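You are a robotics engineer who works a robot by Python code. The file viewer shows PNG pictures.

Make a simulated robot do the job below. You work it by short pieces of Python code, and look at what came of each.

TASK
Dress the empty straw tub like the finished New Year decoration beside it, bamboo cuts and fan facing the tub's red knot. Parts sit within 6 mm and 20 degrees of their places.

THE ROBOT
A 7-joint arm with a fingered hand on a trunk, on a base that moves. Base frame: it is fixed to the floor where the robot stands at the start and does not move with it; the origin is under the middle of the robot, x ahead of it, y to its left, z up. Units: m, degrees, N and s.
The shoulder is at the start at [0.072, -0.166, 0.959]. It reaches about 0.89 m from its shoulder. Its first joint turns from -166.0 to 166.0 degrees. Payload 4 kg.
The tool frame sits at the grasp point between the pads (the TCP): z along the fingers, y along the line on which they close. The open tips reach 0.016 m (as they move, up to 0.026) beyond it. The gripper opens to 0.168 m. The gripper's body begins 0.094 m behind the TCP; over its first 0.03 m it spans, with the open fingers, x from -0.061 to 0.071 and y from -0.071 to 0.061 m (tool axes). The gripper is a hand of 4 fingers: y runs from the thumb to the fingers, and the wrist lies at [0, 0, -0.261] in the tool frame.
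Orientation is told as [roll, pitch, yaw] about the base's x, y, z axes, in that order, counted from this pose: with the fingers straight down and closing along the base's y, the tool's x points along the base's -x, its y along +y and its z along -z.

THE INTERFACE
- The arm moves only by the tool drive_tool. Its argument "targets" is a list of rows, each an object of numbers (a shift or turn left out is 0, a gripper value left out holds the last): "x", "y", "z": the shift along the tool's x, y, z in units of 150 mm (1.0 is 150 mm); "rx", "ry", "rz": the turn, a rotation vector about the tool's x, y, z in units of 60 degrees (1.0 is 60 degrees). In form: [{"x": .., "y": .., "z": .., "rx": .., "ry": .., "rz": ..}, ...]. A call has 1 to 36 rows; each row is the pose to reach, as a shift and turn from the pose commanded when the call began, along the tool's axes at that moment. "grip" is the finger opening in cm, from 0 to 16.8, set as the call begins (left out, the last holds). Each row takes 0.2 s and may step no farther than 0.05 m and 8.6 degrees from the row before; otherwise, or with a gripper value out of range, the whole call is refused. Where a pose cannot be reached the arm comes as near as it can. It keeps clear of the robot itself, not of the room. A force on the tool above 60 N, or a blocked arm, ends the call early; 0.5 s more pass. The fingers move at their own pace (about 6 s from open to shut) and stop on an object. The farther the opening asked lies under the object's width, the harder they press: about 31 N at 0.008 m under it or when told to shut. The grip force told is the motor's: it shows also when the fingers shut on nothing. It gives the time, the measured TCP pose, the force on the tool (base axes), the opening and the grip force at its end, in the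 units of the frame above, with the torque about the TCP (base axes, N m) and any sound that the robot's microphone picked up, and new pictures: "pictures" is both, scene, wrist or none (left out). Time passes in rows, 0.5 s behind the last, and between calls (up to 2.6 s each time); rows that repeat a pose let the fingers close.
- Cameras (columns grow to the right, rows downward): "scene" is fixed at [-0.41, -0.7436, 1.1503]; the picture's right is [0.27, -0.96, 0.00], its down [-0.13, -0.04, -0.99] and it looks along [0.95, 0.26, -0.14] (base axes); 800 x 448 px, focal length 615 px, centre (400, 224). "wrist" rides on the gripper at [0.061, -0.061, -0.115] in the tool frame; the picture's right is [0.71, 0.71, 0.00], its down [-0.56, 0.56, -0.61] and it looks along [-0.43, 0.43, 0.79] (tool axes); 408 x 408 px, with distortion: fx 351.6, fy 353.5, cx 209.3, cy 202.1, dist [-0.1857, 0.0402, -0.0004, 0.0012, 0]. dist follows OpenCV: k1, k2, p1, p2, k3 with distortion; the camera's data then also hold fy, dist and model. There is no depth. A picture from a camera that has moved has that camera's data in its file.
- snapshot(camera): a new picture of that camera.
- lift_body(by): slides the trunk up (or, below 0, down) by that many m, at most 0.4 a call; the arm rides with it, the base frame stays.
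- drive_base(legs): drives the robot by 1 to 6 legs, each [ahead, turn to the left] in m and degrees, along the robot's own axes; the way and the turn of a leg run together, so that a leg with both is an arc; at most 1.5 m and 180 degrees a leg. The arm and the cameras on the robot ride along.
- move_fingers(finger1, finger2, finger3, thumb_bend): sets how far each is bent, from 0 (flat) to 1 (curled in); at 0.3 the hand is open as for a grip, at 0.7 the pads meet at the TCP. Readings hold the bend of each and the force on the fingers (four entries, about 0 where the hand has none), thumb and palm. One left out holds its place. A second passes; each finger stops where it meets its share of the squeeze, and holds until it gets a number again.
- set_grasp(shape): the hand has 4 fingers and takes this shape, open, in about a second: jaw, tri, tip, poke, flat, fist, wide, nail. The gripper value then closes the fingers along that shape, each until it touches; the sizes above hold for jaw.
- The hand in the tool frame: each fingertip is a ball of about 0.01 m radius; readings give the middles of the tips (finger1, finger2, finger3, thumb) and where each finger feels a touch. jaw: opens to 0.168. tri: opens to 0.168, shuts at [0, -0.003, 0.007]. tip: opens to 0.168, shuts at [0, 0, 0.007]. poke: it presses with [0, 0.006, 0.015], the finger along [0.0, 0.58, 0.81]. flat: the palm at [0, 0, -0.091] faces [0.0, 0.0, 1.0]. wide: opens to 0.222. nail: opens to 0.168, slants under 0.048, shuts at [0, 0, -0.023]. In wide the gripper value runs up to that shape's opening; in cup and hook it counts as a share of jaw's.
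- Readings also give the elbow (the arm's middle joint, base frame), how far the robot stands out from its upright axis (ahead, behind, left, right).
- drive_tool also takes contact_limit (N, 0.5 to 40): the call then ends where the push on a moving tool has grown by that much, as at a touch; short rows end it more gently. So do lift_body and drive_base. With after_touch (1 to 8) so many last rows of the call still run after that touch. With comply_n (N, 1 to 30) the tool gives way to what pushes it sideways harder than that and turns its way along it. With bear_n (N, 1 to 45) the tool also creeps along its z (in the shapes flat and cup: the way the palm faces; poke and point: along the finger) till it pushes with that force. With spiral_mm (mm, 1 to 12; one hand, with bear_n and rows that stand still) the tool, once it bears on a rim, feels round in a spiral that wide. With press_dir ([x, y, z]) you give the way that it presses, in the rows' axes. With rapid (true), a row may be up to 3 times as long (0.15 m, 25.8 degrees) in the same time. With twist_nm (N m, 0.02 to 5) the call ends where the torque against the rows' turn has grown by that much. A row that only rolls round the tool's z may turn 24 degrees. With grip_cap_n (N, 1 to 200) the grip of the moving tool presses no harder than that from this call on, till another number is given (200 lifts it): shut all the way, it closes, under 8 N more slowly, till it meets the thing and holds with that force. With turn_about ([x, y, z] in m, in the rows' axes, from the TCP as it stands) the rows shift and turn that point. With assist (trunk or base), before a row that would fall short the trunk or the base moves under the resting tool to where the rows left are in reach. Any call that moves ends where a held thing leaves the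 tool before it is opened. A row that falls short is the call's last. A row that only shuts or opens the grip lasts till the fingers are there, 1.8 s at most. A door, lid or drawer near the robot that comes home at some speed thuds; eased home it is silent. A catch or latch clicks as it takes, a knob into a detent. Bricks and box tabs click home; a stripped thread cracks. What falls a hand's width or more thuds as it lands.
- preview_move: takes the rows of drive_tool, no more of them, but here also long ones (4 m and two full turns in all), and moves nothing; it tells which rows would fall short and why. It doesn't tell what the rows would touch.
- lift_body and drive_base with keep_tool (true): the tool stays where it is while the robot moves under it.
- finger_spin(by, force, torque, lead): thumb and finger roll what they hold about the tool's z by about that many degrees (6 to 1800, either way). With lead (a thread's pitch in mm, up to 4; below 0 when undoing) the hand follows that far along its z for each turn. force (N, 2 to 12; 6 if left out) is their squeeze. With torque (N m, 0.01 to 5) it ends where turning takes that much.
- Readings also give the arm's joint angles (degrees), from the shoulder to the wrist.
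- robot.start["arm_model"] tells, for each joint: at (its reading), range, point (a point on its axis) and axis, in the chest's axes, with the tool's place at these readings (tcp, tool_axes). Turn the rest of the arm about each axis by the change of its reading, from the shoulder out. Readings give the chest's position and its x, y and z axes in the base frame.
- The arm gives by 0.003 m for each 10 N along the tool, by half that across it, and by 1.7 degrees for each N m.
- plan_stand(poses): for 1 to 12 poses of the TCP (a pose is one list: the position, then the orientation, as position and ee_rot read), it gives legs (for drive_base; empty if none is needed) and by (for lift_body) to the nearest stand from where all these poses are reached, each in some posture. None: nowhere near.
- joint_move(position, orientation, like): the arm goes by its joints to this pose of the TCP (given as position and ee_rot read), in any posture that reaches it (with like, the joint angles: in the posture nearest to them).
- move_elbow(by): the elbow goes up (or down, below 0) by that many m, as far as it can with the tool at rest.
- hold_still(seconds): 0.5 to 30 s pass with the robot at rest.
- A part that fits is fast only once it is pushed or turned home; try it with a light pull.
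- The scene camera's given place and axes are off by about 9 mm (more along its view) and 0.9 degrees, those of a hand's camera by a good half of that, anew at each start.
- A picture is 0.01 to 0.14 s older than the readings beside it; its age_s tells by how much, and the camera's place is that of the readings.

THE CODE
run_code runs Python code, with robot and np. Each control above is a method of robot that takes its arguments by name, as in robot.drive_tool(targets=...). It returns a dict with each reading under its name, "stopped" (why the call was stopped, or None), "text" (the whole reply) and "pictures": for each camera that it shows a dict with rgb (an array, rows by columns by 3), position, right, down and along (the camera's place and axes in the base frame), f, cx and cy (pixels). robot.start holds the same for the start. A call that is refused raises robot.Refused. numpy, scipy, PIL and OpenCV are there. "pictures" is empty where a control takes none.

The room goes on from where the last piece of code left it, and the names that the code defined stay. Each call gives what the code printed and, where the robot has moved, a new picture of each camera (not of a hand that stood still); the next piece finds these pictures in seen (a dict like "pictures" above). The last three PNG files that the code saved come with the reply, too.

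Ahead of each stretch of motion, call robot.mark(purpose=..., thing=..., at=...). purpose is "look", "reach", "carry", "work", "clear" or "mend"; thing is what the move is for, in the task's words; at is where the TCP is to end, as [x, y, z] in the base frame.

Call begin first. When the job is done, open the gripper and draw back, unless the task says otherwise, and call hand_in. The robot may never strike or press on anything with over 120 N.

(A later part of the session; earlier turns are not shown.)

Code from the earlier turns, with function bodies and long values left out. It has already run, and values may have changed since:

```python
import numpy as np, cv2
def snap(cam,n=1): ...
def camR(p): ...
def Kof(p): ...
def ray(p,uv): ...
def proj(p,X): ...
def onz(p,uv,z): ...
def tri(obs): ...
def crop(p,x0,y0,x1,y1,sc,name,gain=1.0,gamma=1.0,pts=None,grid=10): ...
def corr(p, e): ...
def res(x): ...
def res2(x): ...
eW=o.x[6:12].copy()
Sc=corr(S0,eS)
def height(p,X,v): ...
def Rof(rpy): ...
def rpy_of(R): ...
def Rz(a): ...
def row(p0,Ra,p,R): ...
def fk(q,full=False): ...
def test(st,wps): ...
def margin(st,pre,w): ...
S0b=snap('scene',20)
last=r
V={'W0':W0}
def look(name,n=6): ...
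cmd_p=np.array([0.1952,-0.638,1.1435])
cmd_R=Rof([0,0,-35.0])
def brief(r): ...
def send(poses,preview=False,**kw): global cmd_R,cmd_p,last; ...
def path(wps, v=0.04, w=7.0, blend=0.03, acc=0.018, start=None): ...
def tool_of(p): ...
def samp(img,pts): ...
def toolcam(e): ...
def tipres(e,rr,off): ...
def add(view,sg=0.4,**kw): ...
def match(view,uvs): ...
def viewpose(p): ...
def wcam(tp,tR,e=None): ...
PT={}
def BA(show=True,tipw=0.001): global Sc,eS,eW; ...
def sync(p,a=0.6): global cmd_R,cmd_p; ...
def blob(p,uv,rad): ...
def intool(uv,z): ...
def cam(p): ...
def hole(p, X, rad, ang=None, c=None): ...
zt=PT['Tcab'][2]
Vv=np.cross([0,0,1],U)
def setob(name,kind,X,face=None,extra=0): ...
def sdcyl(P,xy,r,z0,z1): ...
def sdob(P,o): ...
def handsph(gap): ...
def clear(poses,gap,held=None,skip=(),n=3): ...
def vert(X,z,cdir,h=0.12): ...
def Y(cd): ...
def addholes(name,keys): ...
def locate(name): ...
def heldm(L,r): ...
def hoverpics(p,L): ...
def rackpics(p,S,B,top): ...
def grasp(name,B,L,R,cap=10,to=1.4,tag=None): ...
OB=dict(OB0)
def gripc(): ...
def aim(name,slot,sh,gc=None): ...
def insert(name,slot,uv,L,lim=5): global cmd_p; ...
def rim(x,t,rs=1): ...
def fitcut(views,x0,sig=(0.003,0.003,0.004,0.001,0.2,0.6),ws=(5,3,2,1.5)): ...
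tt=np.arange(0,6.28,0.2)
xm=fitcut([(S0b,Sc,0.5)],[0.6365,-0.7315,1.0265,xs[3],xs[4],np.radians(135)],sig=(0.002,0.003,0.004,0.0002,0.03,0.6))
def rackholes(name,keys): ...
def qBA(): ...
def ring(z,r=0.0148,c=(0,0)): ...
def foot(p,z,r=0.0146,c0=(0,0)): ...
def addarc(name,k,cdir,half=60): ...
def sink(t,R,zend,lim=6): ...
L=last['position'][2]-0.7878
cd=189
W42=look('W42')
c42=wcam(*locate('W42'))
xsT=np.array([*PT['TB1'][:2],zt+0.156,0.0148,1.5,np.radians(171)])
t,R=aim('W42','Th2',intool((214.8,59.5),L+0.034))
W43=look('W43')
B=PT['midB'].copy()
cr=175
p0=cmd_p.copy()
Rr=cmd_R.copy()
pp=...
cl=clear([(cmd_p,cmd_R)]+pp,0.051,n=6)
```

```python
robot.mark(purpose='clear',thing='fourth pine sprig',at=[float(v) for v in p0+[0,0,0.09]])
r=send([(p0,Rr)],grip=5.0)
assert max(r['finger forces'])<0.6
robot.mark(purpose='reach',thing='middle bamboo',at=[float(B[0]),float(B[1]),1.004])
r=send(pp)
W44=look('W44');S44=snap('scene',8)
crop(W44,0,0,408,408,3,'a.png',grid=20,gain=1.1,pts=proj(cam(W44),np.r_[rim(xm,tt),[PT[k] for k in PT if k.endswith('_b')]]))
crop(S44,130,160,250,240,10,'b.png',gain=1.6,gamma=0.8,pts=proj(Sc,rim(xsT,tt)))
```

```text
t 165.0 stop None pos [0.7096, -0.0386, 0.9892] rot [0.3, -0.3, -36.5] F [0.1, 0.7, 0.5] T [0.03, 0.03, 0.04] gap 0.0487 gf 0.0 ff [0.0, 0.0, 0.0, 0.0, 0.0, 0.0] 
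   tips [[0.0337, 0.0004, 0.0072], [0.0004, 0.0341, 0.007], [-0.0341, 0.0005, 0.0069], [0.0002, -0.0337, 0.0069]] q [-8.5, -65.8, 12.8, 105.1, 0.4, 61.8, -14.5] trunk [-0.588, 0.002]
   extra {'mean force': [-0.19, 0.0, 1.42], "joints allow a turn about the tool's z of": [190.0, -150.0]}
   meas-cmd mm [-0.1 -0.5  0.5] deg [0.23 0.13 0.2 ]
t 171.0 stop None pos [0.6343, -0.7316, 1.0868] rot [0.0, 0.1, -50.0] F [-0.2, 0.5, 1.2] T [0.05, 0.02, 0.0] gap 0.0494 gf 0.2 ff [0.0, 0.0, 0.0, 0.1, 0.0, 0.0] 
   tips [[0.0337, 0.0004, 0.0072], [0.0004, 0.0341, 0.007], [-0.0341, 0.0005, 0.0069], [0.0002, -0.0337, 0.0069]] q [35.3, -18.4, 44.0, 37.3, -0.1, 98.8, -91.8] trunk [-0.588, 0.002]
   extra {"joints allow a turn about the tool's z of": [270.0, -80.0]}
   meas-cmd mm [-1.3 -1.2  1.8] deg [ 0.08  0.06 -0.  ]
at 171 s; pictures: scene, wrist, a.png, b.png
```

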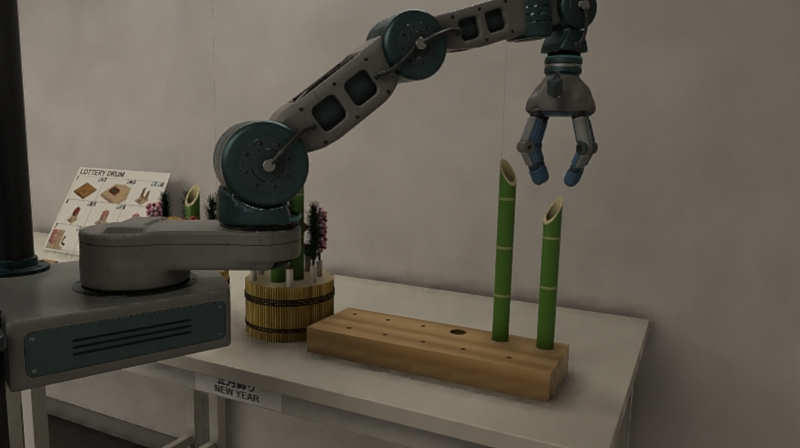

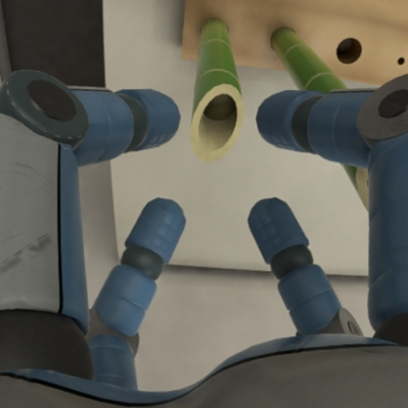

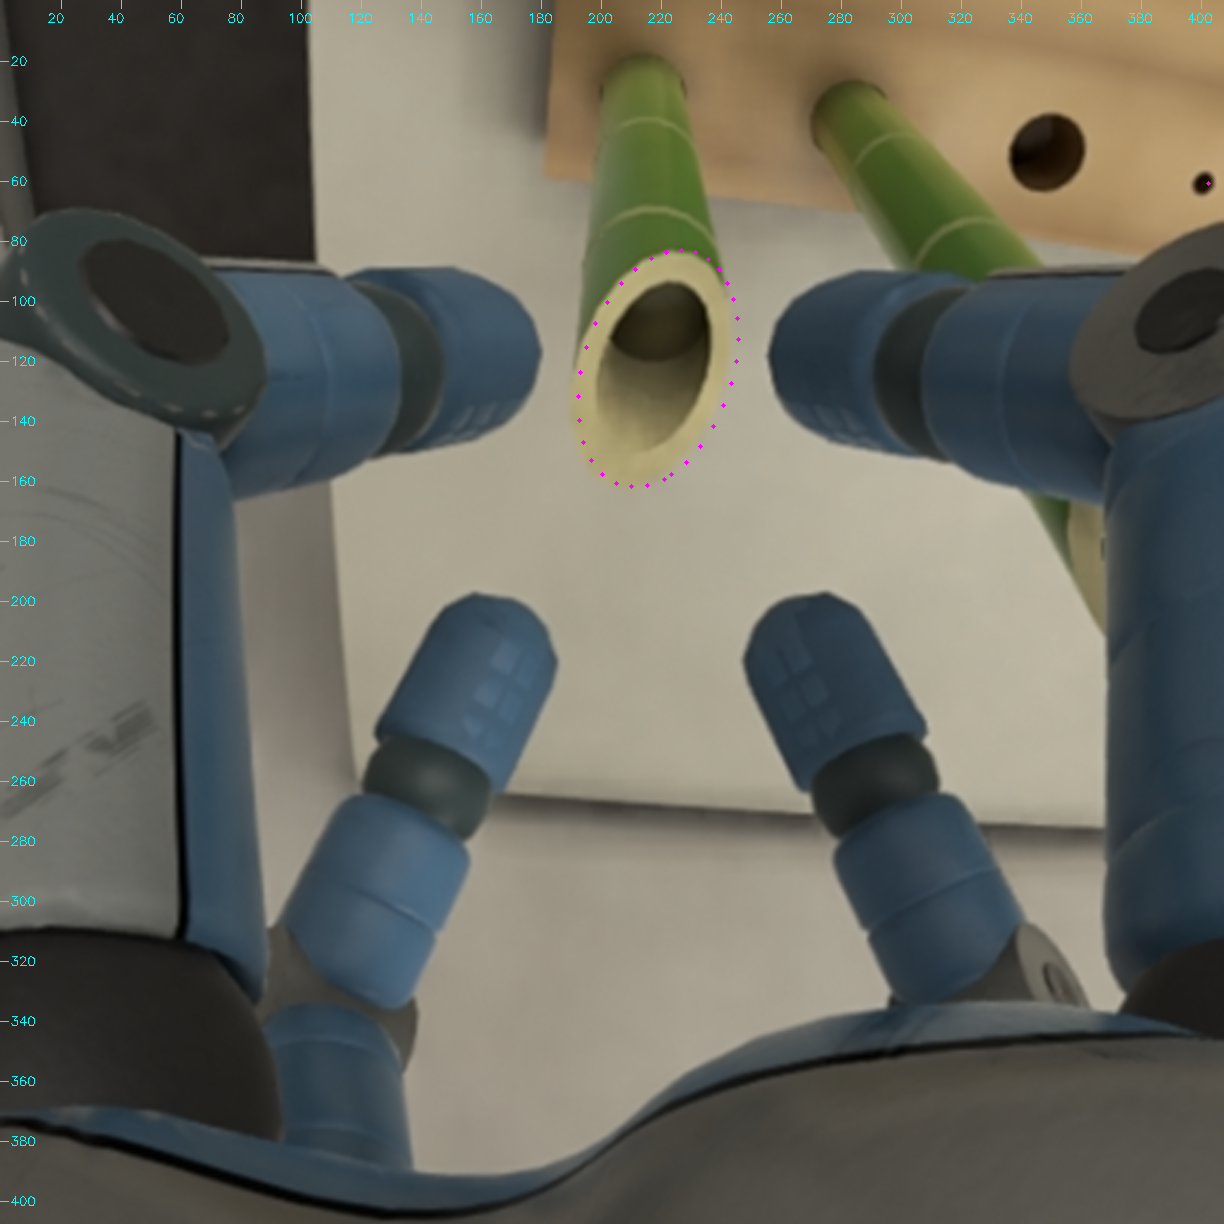

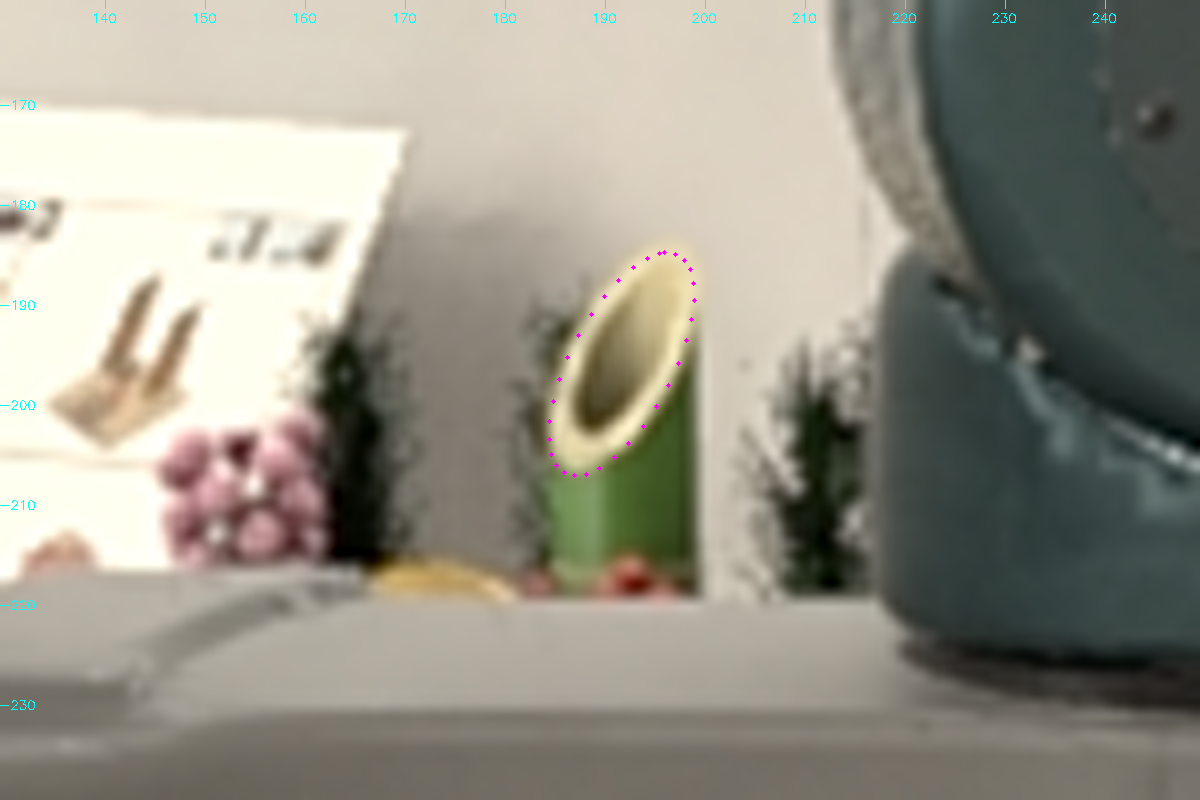

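```python
X,rad,u,e=hole(W44,PT['shortB'],0.0158);print(X-PT['shortB'],rad);add('W44',0.3,shortB=u)
for k,ang in[('midB',np.arange(95,260,7)),('tallB',np.arange(140,300,7))]:
    X,rad,u,e=hole(W44,PT[k],0.0160,ang);print(k,(X-PT[k]).round(4),rad,u,e);add('W44',0.3,**{k:u})
qBA();B=PT['midB'].copy()
xm=fitcut([(W44,wcam(*locate('W44')),1),(S0b,Sc,0.4)],xm);print(B)
tp,tR=locate('W44');print(((tp-cmd_p)*1e3).round(1))
g=np.r_[B[:2]-0.6*(tp-cmd_p)[:2],1.0035]
r=send(path([(g,Y(cr))],v=0.022,acc=0.01),grip=4.4)
W44a=look('W44a')
r=send([(g,Y(cr))]*2,grip=1.6,grip_cap_n=18)
W44b=look('W44b')
crop(W44b,130,20,300,300,4,'c.png',grid=20,gain=1.3,pts=proj(toolcam(eW),ring(1.004-0.7878,0.0161)))
assert min(np.array(last['finger forces'])[[0,1,2,4]])>10 and 0.025<last['finger_gap']<0.032
zg=(r['position'][2]+W44a['rd']['position'][2]+viewpose(W44b)[0][2])/3
OB.pop('mid');H=PT['TB3'].copy()
robot.mark(purpose='carry',thing='middle bamboo to its hole, cut toward the knot',at=[float(H[0]),float(H[1]),float(zt+0.195)])
r=send(path([(g+[0,0,0.072],Y(cr))],v=0.022,acc=0.009))
W45=look('W45',10);S45=snap('scene',12)
L=zg-0.9436+0.195;print(L)
sh,E=foot(W45,L-0.004)
crop(W45,170,0,260,90,10,'a.png',grid=10,gain=1.2,pts=E)
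tp,tR=viewpose(W45)
crop(S45,515,290,575,360,14,'b.png',gain=1.6,gamma=0.8,pts=proj(Sc,tp+ring(L,0.0128,sh[:2])@tR.T))
```

```text
[ 0.0006429  -0.00188433  0.        ] 0.01543367356034035
midB [ 0.001  -0.0017  0.    ] 0.01674471728150778 [213.65880782  32.06287911] 0.00010332289576652984
tallB [ 0.001  -0.0011  0.    ] 0.016211454120630596 [283.58743966  40.39796992] 2.8944965425631297e-05
cost 104.87109106414243 n 800 eS [-0.59  0.35 -1.32] [ 4.2  0.8 -6.8] eW [-0.05 -0.08 -0.06] [-3.   4.3  3.6] [ 0.0099304  -0.00054412]
[ 0.6359 -0.7305  1.0256  0.0148  1.5047] face 130.1 med res 0.33
[ 0.63595913 -0.73090015  0.78768533]
[-1.5 -1.7  2.7]
t 172.6 stop None pos [0.6366, -0.7308, 1.0047] rot [0.0, 0.1, -49.9] F [-1.0, -0.2, 0.0] T [-0.02, 0.02, 0.0] gap 0.0431 gf 0.1 ff [0.0, 0.0, 0.0, 0.1, 0.0, 0.1] 
   tips [[0.0311, 0.0004, 0.0073], [-0.0001, 0.0321, 0.0079], [-0.0304, -0.0001, 0.0066], [-0.0004, -0.0321, 0.0065]] q [38.3, -22.7, 41.4, 57.8, 0.1, 80.9, -90.8] trunk [-0.588, 0.002]
   extra {"joints allow a turn about the tool's z of": [270.0, -130.0]}
   meas-cmd mm [-0.2 -0.9  1.2] deg [0.08 0.06 0.1 ]
t 173.6 stop None pos [0.6346, -0.7306, 1.0054] rot [0.0, 0.0, -50.1] F [-0.2, -0.4, 0.5] T [0.03, -0.02, 0.03] gap 0.0278 gf 17.7 ff [15.4, 16.1, 14.6, 0.0, 15.2, 0.0] 
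   tips [[0.0223, 0.0005, 0.0057], [-0.0004, 0.022, 0.0059], [-0.0214, -0.0008, 0.006], [-0.0002, -0.0207, 0.005]] q [38.3, -22.7, 41.4, 57.8, 0.0, 80.9, -90.6] trunk [-0.588, 0.002]
   extra {'mean force': [-0.4, -0.31, 0.02], 'touch': [[0.0152, 0.0008, 0.0058], [-0.0007, 0.0167, 0.0061], [-0.015, 0.0, 0.0056], [0.0012, -0.0139, 0.0059]], "joints allow a turn about the tool's z of": [270.0, -130.0]}
   meas-cmd mm [-2.2 -0.7  1.9] deg [ 0.   0.  -0.1]
t 175.4 stop None pos [0.6353, -0.7292, 1.076] rot [0.0, 0.0, -50.1] F [-0.1, 0.7, -1.2] T [-0.04, 0.0, -0.02] gap 0.0279 gf 17.6 ff [15.6, 16.4, 14.7, 0.0, 16.0, 0.0] 
   tips [[0.0223, 0.0005, 0.0057], [-0.0004, 0.022, 0.0059], [-0.0214, -0.0008, 0.006], [-0.0002, -0.0207, 0.005]] q [36.3, -20.0, 43.0, 41.1, -0.1, 96.0, -91.2] trunk [-0.588, 0.002]
   extra {'touch': [[0.0151, 0.0009, 0.0058], [-0.0003, 0.0165, 0.0055], [-0.0146, -0.0006, 0.0065], [0.0012, -0.0136, 0.0056]], "joints allow a turn about the tool's z of": [270.0, -80.0]}
   meas-cmd mm [-1.5  0.7  0.5] deg [ 0.   0.  -0.1]
0.2567602813358129
foot [ 0.27 -2.85 15.54] res 0.15
at 175 s; pictures: scene, wrist, c.png, a.png, b.png
```

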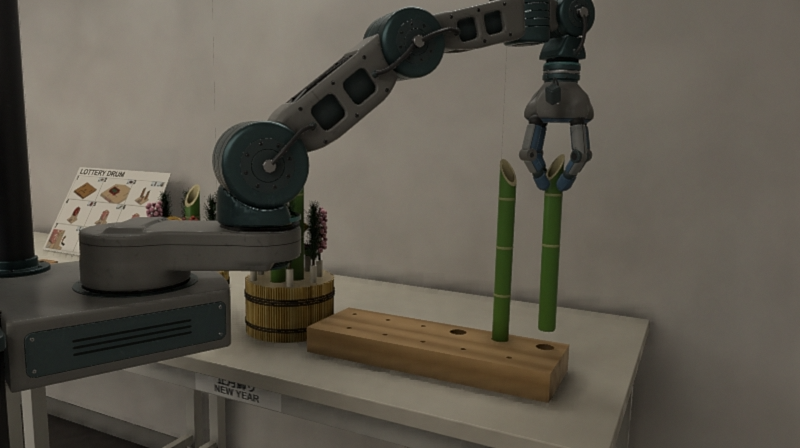

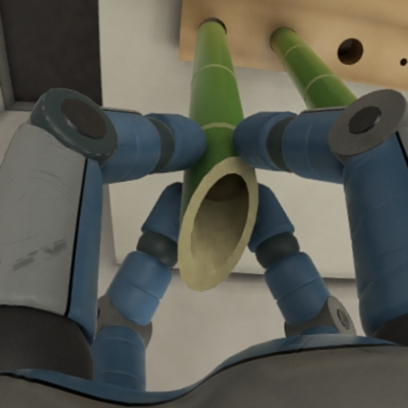

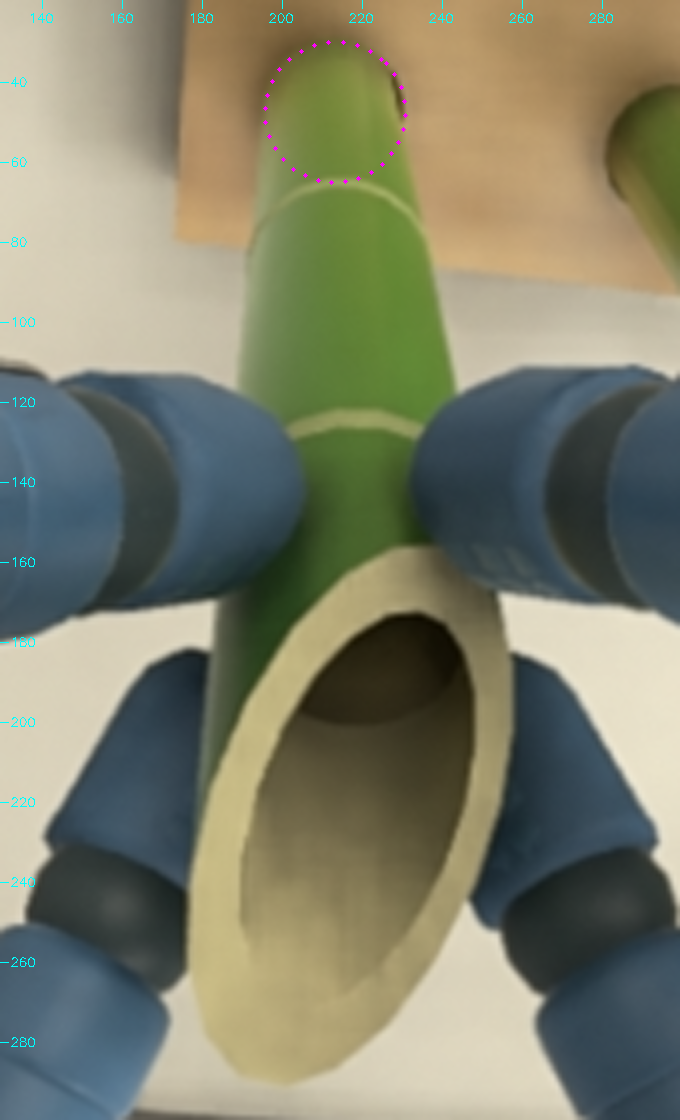

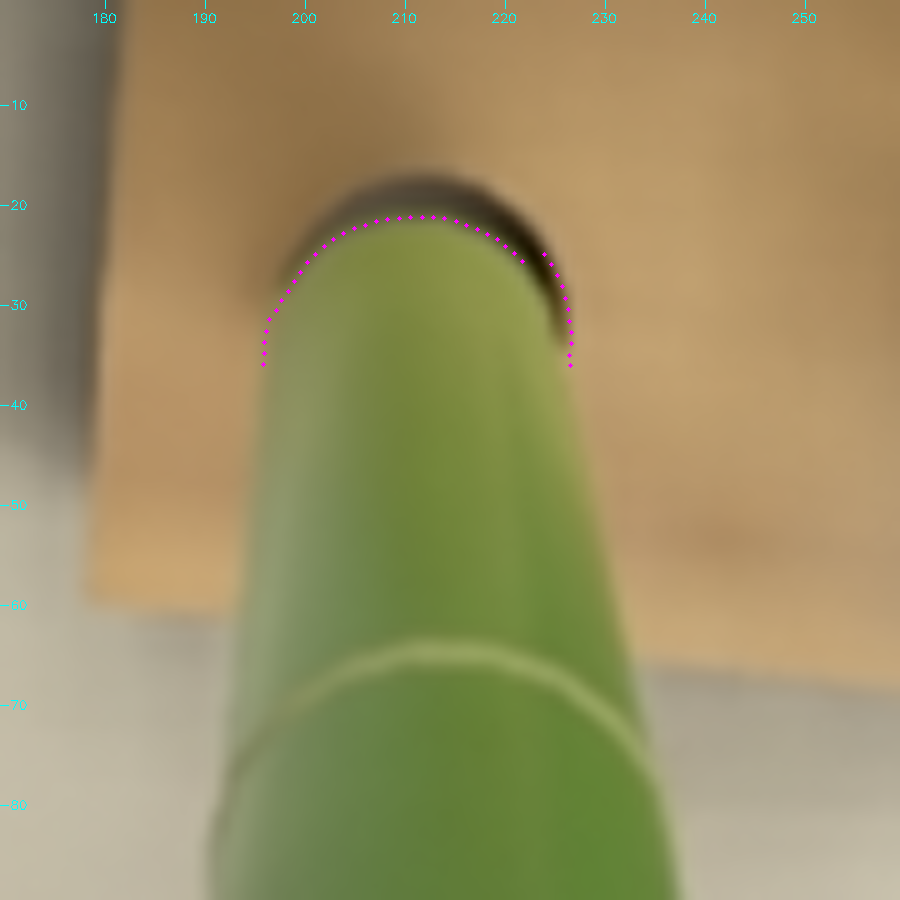

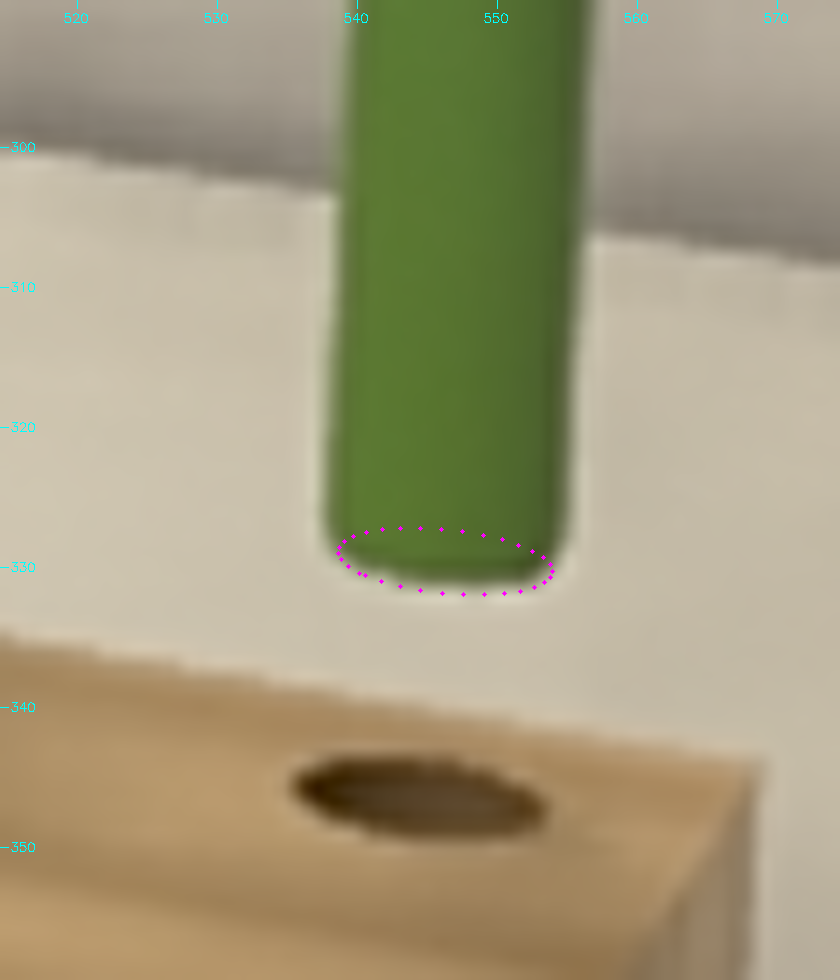

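```python
import inspect
print({k:(o[0],np.round(o[1],3),o[2]) for k,o in OB.items()})
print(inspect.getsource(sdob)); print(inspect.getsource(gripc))
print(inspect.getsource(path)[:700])
zc=zt+L+0.025
print(zc)
def mk(zc,v=0.04):
    W_=[(np.array([0.72,-0.71,zc]),Y(180)),(np.array([0.825,-0.50,zc]),Y(190)),(np.array([0.83,-0.1,zc]),Y(208)),(np.array([0.82,0.010,zc]),Y(213)),(np.array([0.75,0.02,zc]),Y(216)),(np.r_[H[:2],zc],Y(216))]
    return path(W_,blend=[0.08,0.12,0.05,0.03,0.02],v=v,acc=0.008)
ps=mk(zc);print(len(ps))
for p,R in ps: print(p.round(3),round(float(np.linalg.norm(p[:2]-[0.279,-0.194])),3))
print(clear([(cmd_p,cmd_R)]+ps,0.028,held=[(-0.03,L-0.004,0.0148)],n=8))
print(send(ps,preview=True))
```

```text
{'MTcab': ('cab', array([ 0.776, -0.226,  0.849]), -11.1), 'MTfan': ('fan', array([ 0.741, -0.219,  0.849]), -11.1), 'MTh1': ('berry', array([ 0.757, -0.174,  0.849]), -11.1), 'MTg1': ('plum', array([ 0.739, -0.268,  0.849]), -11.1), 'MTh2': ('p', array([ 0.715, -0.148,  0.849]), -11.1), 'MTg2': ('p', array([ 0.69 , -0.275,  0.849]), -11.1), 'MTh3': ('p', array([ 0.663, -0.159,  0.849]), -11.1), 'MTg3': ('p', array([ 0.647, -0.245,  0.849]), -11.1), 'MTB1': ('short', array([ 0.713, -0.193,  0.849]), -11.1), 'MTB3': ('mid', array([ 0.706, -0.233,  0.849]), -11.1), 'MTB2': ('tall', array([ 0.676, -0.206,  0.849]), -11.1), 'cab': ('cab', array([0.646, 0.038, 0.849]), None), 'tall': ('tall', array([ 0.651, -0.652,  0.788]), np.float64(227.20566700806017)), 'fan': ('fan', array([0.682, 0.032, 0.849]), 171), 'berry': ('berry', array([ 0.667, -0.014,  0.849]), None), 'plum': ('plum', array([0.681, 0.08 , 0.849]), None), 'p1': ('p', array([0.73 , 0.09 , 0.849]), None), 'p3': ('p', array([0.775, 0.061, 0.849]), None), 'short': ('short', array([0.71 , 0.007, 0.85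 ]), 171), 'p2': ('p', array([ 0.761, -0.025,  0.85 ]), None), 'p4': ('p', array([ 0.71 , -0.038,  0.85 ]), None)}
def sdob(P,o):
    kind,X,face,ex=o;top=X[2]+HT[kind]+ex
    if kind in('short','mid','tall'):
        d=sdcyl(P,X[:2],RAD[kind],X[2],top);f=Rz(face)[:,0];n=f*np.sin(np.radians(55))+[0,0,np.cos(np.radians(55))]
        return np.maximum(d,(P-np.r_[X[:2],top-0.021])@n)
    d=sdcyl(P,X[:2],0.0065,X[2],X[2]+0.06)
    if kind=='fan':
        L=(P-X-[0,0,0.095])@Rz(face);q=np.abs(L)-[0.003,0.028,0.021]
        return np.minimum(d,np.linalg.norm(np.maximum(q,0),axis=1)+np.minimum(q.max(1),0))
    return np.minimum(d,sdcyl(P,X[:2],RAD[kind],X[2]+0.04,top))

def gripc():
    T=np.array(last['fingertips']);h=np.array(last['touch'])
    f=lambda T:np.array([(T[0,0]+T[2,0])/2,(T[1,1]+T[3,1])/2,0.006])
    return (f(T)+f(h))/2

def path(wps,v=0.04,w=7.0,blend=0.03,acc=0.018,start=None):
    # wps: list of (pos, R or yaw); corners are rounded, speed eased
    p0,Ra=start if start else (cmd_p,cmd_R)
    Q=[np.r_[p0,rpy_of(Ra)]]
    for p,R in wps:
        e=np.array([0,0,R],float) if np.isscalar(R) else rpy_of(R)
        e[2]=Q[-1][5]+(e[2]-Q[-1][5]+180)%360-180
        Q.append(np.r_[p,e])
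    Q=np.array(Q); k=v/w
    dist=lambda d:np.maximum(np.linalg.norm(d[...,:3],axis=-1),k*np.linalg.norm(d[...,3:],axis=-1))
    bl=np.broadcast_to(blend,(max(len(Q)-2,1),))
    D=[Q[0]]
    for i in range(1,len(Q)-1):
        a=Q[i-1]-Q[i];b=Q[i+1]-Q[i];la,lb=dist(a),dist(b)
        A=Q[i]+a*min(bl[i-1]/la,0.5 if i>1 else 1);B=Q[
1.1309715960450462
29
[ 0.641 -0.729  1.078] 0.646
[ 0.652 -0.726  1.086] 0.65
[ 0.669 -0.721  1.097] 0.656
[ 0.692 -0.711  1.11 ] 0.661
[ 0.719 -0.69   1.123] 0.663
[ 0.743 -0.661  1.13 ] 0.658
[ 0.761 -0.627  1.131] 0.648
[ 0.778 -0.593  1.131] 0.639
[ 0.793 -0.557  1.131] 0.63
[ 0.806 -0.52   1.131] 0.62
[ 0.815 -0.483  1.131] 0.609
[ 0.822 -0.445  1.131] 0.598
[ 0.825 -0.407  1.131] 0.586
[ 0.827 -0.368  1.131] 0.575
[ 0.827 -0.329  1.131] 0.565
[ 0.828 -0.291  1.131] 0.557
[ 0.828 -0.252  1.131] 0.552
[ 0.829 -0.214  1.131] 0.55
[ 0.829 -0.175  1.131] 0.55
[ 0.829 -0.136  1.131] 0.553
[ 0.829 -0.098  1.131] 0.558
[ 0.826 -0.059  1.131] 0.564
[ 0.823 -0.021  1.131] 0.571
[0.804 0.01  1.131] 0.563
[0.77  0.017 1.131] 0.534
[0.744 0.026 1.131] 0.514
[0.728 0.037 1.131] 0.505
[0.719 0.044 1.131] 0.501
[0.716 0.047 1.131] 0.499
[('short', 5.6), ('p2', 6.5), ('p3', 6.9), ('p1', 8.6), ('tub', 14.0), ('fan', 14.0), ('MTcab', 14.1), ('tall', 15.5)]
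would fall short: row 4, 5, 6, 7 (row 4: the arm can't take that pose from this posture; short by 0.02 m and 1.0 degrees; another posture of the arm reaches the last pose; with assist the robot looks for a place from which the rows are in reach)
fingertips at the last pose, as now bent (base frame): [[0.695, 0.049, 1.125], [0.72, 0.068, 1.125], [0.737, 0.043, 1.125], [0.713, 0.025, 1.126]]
at 175 s; pictures: scene, wrist
```

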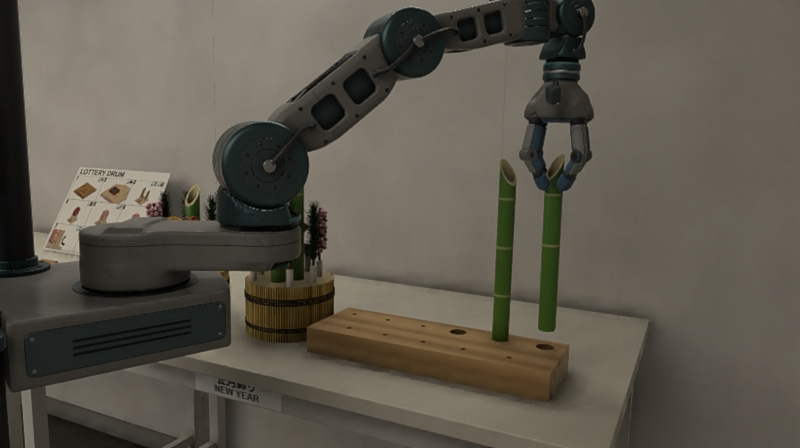

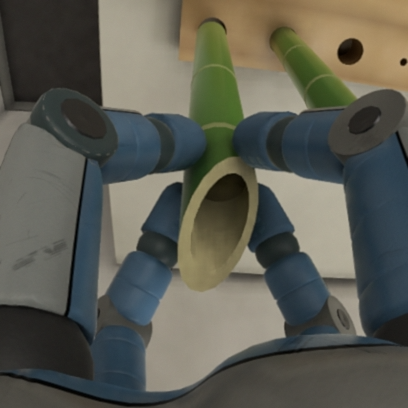

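```python
def mk(zc,v=0.04):
    W_=[(np.array([0.565,-0.675,zc-0.02]),Y(179)),(np.array([0.60,-0.56,zc]),Y(185)),(np.array([0.83,-0.37,zc]),Y(197)),(np.array([0.83,-0.1,zc]),Y(208)),(np.array([0.82,0.010,zc]),Y(213)),(np.array([0.756,0.018,zc]),Y(216)),(np.array([0.733,0.041,zc]),Y(216)),(np.r_[H[:2],zc],Y(216))]
    return path(W_,blend=[0.05,0.06,0.10,0.05,0.03,0.015,0.01],v=v,acc=0.005)
ps=mk(zc);print(len(ps))
for p,R in ps: print(p.round(3),round(float(np.linalg.norm(p[:2]-[0.279,-0.194])),3))
print(clear([(cmd_p,cmd_R)]+ps,0.028,held=[(-0.03,L-0.004,0.0148)],n=8))
print(send(ps,preview=True))
```

```text
33
[ 0.634 -0.728  1.077] 0.641
[ 0.628 -0.723  1.08 ] 0.634
[ 0.619 -0.716  1.085] 0.623
[ 0.605 -0.706  1.091] 0.607
[ 0.59  -0.692  1.099] 0.587
[ 0.578 -0.669  1.109] 0.561
[ 0.577 -0.638  1.117] 0.535
[ 0.588 -0.603  1.123] 0.512
[ 0.605 -0.569  1.128] 0.496
[ 0.628 -0.538  1.131] 0.491
[ 0.657 -0.513  1.131] 0.495
[ 0.687 -0.488  1.131] 0.503
[ 0.717 -0.463  1.131] 0.514
[ 0.747 -0.439  1.131] 0.528
[ 0.775 -0.413  1.131] 0.542
[ 0.799 -0.382  1.131] 0.553
[ 0.816 -0.348  1.131] 0.559
[ 0.826 -0.31   1.131] 0.56
[ 0.83  -0.272  1.131] 0.556
[ 0.83  -0.233  1.131] 0.552
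[ 0.83  -0.195  1.131] 0.551
[ 0.83  -0.156  1.131] 0.552
[ 0.83  -0.117  1.131] 0.556
[ 0.828 -0.079  1.131] 0.561
[ 0.825 -0.04   1.131] 0.567
[ 0.819 -0.004  1.131] 0.572
[0.794 0.013 1.131] 0.555
[0.768 0.017 1.131] 0.532
[0.748 0.026 1.131] 0.518
[0.736 0.038 1.131] 0.512
[0.725 0.043 1.131] 0.506
[0.719 0.046 1.131] 0.501
[0.716 0.047 1.131] 0.499
[('p2', 5.6), ('p3', 6.8), ('p1', 8.6), ('short', 9.7), ('tub', 14.0), ('fan', 14.0), ('tall', 15.3), ('MTcab', 15.7)]
every row is in reach
fingertips at the last pose, as now bent (base frame): [[0.695, 0.049, 1.125], [0.72, 0.068, 1.125], [0.737, 0.043, 1.125], [0.713, 0.025, 1.126]]
at 175 s; pictures: scene, wrist
```

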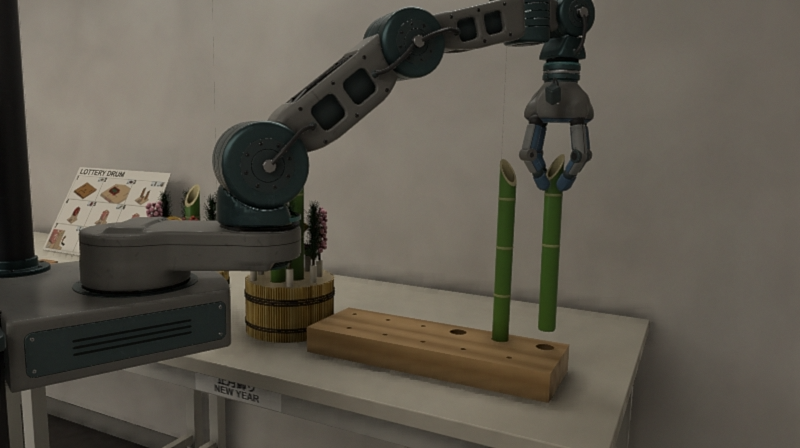

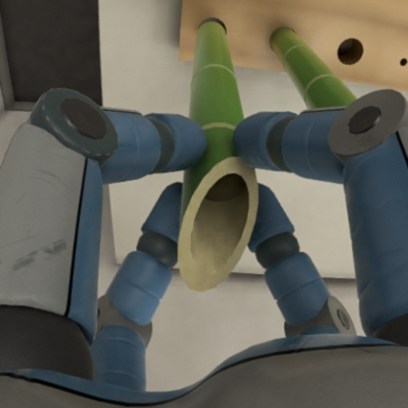

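```python
def mk(zc,v=0.042):
    W_=[(np.array([0.56,-0.68,zc-0.02]),Y(179)),(np.array([0.59,-0.555,zc]),Y(185)),(np.array([0.835,-0.37,zc]),Y(197)),(np.array([0.835,-0.1,zc]),Y(208)),(np.array([0.832,0.016,zc]),Y(213)),(np.array([0.755,0.0195,zc]),Y(216)),(np.array([0.733,0.042,zc]),Y(216)),(np.r_[H[:2]+[0.0005,0.003],zc],Y(216))]
    return path(W_,blend=[0.05,0.06,0.10,0.05,0.04,0.015,0.01],v=v,acc=0.0042)
ps=mk(zc);print(len(ps))
cl=clear([(cmd_p,cmd_R)]+ps,0.028,held=[(-0.03,L-0.004,0.0148)],n=8);print(cl)
pv=send(ps,preview=True);print(pv)
if len(ps)<=36 and cl[0][1]>4.5 and pv.startswith('every row'):
    robot.mark(purpose='carry',thing='middle bamboo',at=[float(H[0]),float(H[1]),float(zt+L-0.0607)])
    r=send(ps)
    p=look('W46',8);crop(p,130,0,310,135,5,'a.png')
```

```text
34
[('p3', 5.4), ('p1', 5.6), ('p2', 8.7), ('short', 10.9), ('tub', 14.0), ('fan', 14.0), ('plum', 16.1), ('tall', 16.6)]
every row is in reach
fingertips at the last pose, as now bent (base frame): [[0.695, 0.052, 1.125], [0.721, 0.071, 1.125], [0.738, 0.046, 1.125], [0.714, 0.028, 1.126]]
t 182.7 stop None pos [0.7166, 0.0487, 1.1313] rot [0.0, 0.1, -8.9] F [0.6, 0.3, -1.3] T [0.03, 0.05, 0.03] gap 0.0281 gf 17.3 ff [16.1, 17.3, 15.2, 0.0, 15.7, 0.0] 
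   tips [[0.0223, 0.0005, 0.0057], [-0.0004, 0.022, 0.0059], [-0.0214, -0.0008, 0.006], [-0.0002, -0.0207, 0.005]] q [-10.4, -72.0, 25.1, 59.2, 1.7, 95.9, -35.4] trunk [-0.588, 0.002]
   extra {'touch': [[0.0153, 0.0006, 0.0054], [0.0003, 0.0161, 0.0066], [-0.015, 0.0002, 0.0057], [0.0011, -0.0137, 0.0052]], "joints allow a turn about the tool's z of": [280.0, -140.0]}
   meas-cmd mm [-0.2 -0.9  0.3] deg [0.02 0.1  0.1 ]
at 183 s; pictures: scene, wrist, a.png
```

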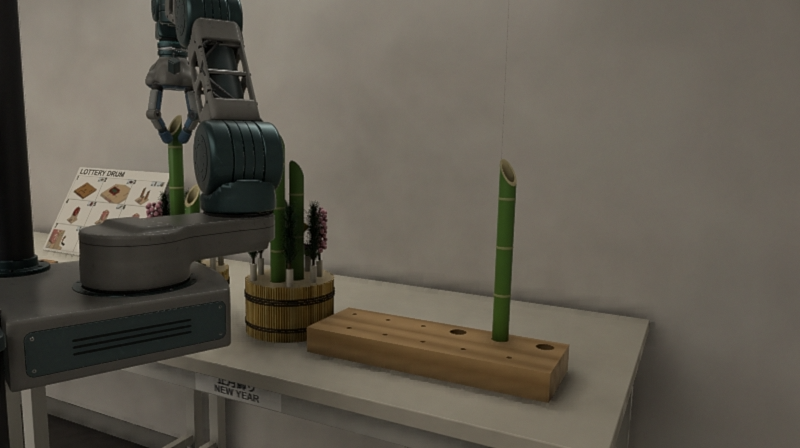

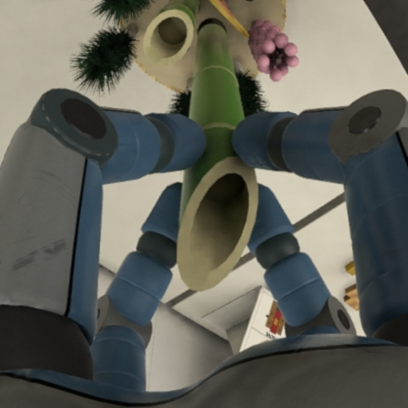

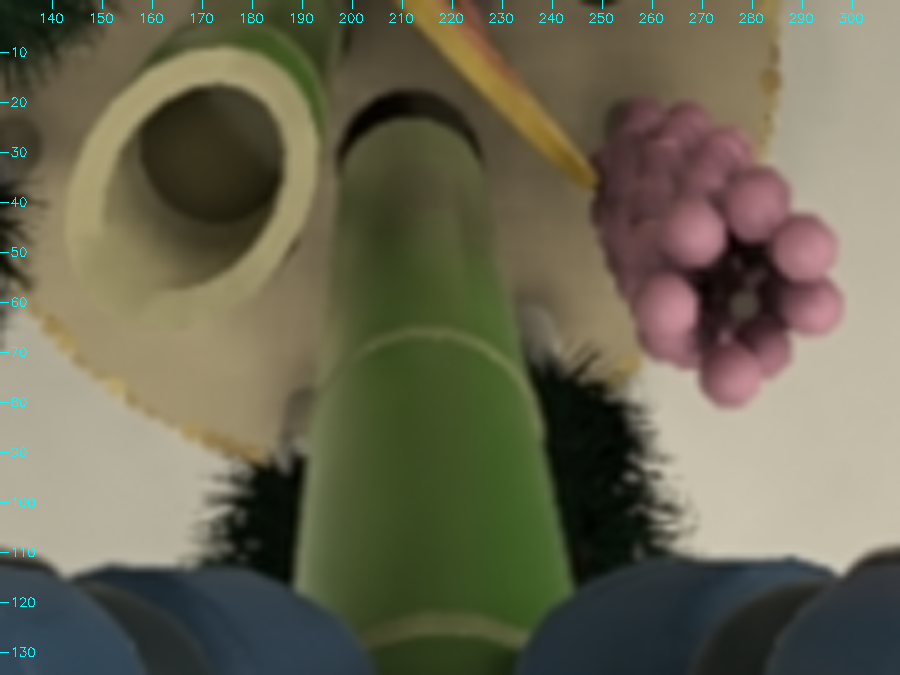

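```python
addarc('W46','TB3',216,65)
p=V['W46']
sh,E=foot(p,L-0.004,0.0147,(0.0003,-0.003))
tp,tR=locate('W46');c=wcam(tp,tR)
an=np.radians(np.arange(216-90,216+91,15))
Hh=proj(c,PT['TB3']+0.0154*np.c_[np.cos(an),np.sin(an),0*an])
an=np.radians(np.arange(-45-90,-45+91,15))
Ff=proj(toolcam(eW),sh+0.0147*np.c_[np.cos(an),np.sin(an),0*an])
crop(p,185,5,240,50,16,'a.png',1.4,0.8,np.r_[Hh,Ff])
t,R=aim('W46','TB3',sh);print(t,rpy_of(R))
```

```text
TB3 [1.3 0.1 0. ] 15.37 0.06
foot [-0.17 -1.93 14.7 ] res 0.08
tp-cmd [ 0.6 -1.   0.9] gc [0.3 0.9 6. ] sh [-2.000e-01 -1.900e+00  2.528e+02] tilt [ 0.69 -0.2   0.  ] d [ -1.   -3.1 -29.5]
[0.7158485  0.04652516 1.1309716 ] [ 0.71685894 -0.08930524 -9.00055868]
at 183 s; pictures: a.png
```

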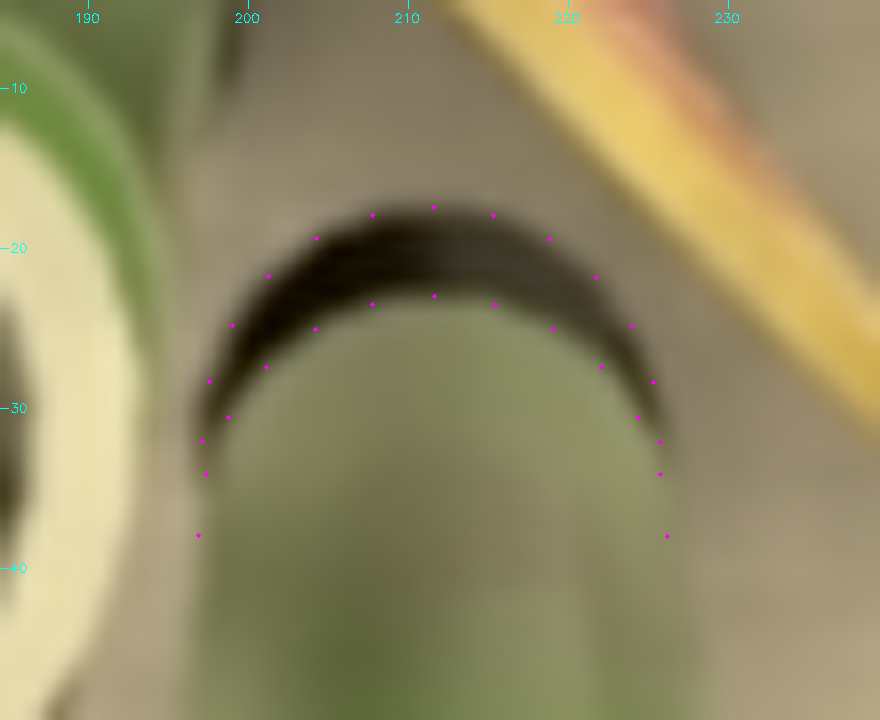

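```python
t1=np.r_[t[:2],zt+L+0.005]
r=send(path([(t1,R)],v=0.012,acc=0.008))
p=look('W47',8)
addarc('W47','TB3',216,50)
sh2,E=foot(p,L-0.004,0.0147,tuple(sh[:2]))
tp,tR=locate('W47');c=wcam(tp,tR)
an=np.radians(np.arange(216-90,216+91,15))
Hh=proj(c,PT['TB3']+0.0154*np.c_[np.cos(an),np.sin(an),0*an])
crop(p,185,0,240,45,16,'a.png',1.4,0.8,np.r_[Hh,Ff])
t,R=aim('W47','TB3',sh);print(t,rpy_of(R))
```

```text
t 183.8 stop None pos [0.718, 0.0463, 1.1099] rot [0.7, -0.4, -8.9] F [0.1, -0.1, -0.2] T [0.0, -0.02, 0.02] gap 0.0281 gf 17.9 ff [16.1, 17.4, 15.1, 0.0, 15.8, 0.1] 
   tips [[0.0223, 0.0005, 0.0057], [-0.0004, 0.022, 0.0059], [-0.0214, -0.0008, 0.006], [-0.0002, -0.0207, 0.005]] q [-7.3, -75.2, 24.8, 63.5, 1.4, 91.0, -35.1] trunk [-0.588, 0.002]
   extra {'touch': [[0.0149, 0.0008, 0.0054], [0.0, 0.0164, 0.0061], [-0.015, -0.0002, 0.005], [0.0003, -0.0139, 0.0053]], "joints allow a turn about the tool's z of": [280.0, -200.0]}
   meas-cmd mm [ 2.2 -0.2 -1.1] deg [-0.06 -0.3   0.1 ]
TB3 [ 0.6 -0.4  0. ] 15.41 0.06
foot [-1.35 -1.38 16.14] res 0.18
tp-cmd [ 1.8 -1.3  1.7] gc [0.2 1.  6. ] sh [-2.000e-01 -1.900e+00  2.528e+02] tilt [0.14 0.39 0.  ] d [ -1.3   0.3 -10.2]
[0.71458799 0.04684838 1.1109716 ] [ 0.79749109  0.31808143 -9.0003977 ]
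at 184 s; pictures: scene, wrist, a.png
```

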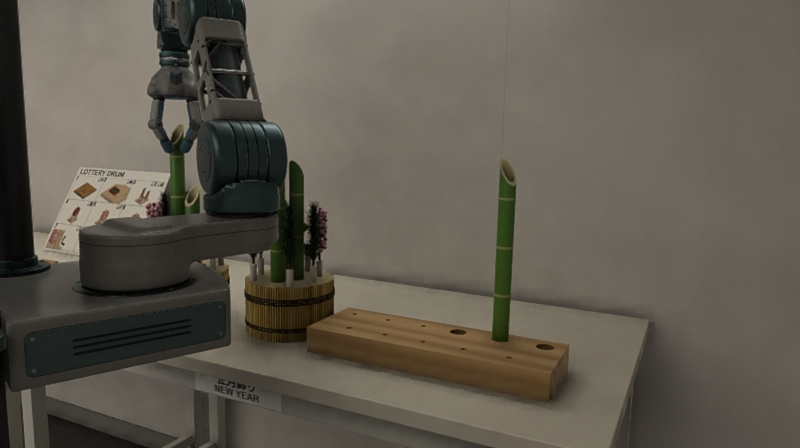

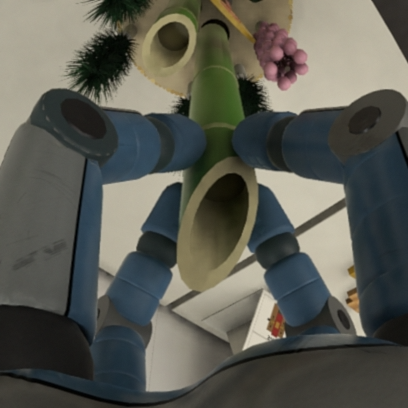

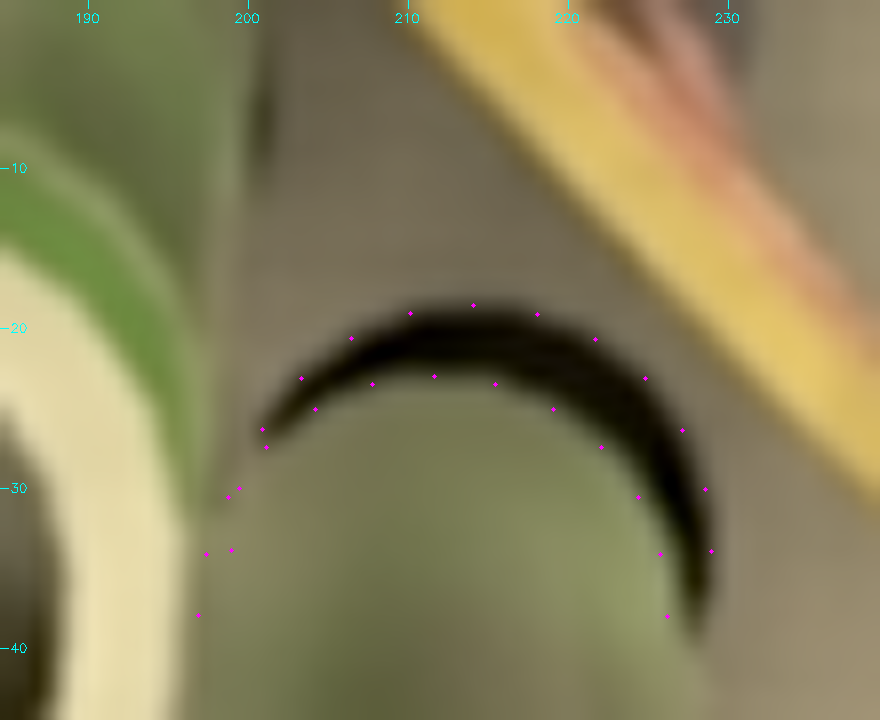

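```python
t1=np.r_[t[:2],zt+L+0.002]
r=send([(t1,R)])
p=look('W48',8)
addarc('W48','TB3',216,50)
tp,tR=locate('W48');c=wcam(tp,tR)
Hh=proj(c,PT['TB3']+0.0154*np.c_[np.cos(an),np.sin(an),0*an])
crop(p,185,0,240,45,16,'a.png',1.4,0.8,np.r_[Hh,Ff])
t,R=aim('W48','TB3',sh);print(t,rpy_of(R),'foot err',((tp+tR@sh-PT['TB3'])*1e3).round(1))
```

```text
t 184.5 stop None pos [0.7162, 0.0456, 1.1081] rot [1.0, 0.4, -8.9] F [0.6, -0.4, -1.3] T [0.01, 0.01, 0.0] gap 0.0281 gf 17.9 ff [16.1, 17.3, 15.3, 0.0, 15.8, 0.0] 
   tips [[0.0223, 0.0005, 0.0057], [-0.0004, 0.022, 0.0059], [-0.0214, -0.0008, 0.006], [-0.0002, -0.0207, 0.005]] q [-4.4, -80.8, 27.9, 59.2, 17.4, 92.5, -48.2] trunk [-0.588, 0.002]
   extra {'touch': [[0.0145, 0.0013, 0.0064], [-0.0008, 0.0157, 0.006], [-0.0146, -0.0005, 0.006], [0.0013, -0.0144, 0.0052]], "joints allow a turn about the tool's z of": [280.0, -130.0]}
   meas-cmd mm [ 1.6 -1.2  0.1] deg [0.21 0.05 0.1 ]
TB3 [-0.1  1.2  0. ] 15.42 0.22
tp-cmd [ 1.7 -1.4  1.7] gc [0.2 0.6 6. ] sh [-2.000e-01 -1.900e+00  2.528e+02] tilt [-0.23 -0.13 -0.  ] d [ 0.1  0.4 -7.3]
[0.71470135 0.04725432 1.1079716 ] [ 0.58585412  0.1549092  -9.00127126] foot err [-0.7  0.6  7.3]
at 184 s; pictures: scene, wrist, a.png
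```

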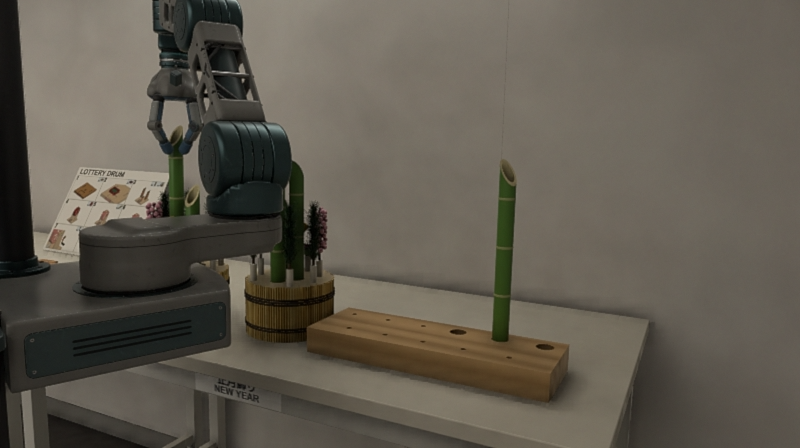

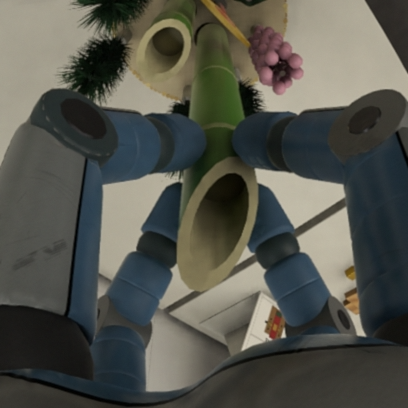

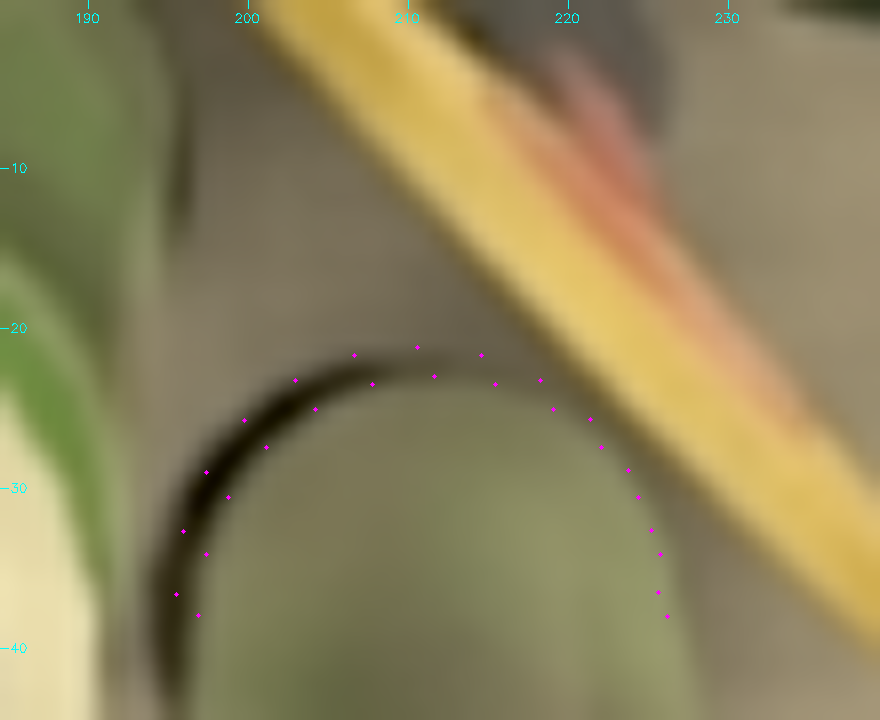

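```python
p=look('W49',8)
addarc('W49','TB3',262,45)
tp,tR=locate('W49');c=wcam(tp,tR)
Hh=proj(c,PT['TB3']+0.0154*np.c_[np.cos(an),np.sin(an),0*an])
crop(p,185,0,240,45,16,'a.png',1.4,0.8,np.r_[Hh,Ff])
t,R=aim('W49','TB3',sh);print(t,rpy_of(R),'foot err',((tp+tR@sh-PT['TB3'])*1e3).round(1))
```

```text
TB3 [1.3 0.5 0. ] 15.42 0.13
tp-cmd [ 0.6 -0.8  1.6] gc [0.2 0.6 6. ] sh [-2.000e-01 -1.900e+00  2.528e+02] tilt [-0.26 -0.17 -0.  ] d [ 1.2 -0.2 -7.2]
[0.71583792 0.04662297 1.1079716 ] [ 0.57090751  0.11394781 -9.00125196] foot err [-2.   1.4  7.2]
at 184 s; pictures: a.png
```

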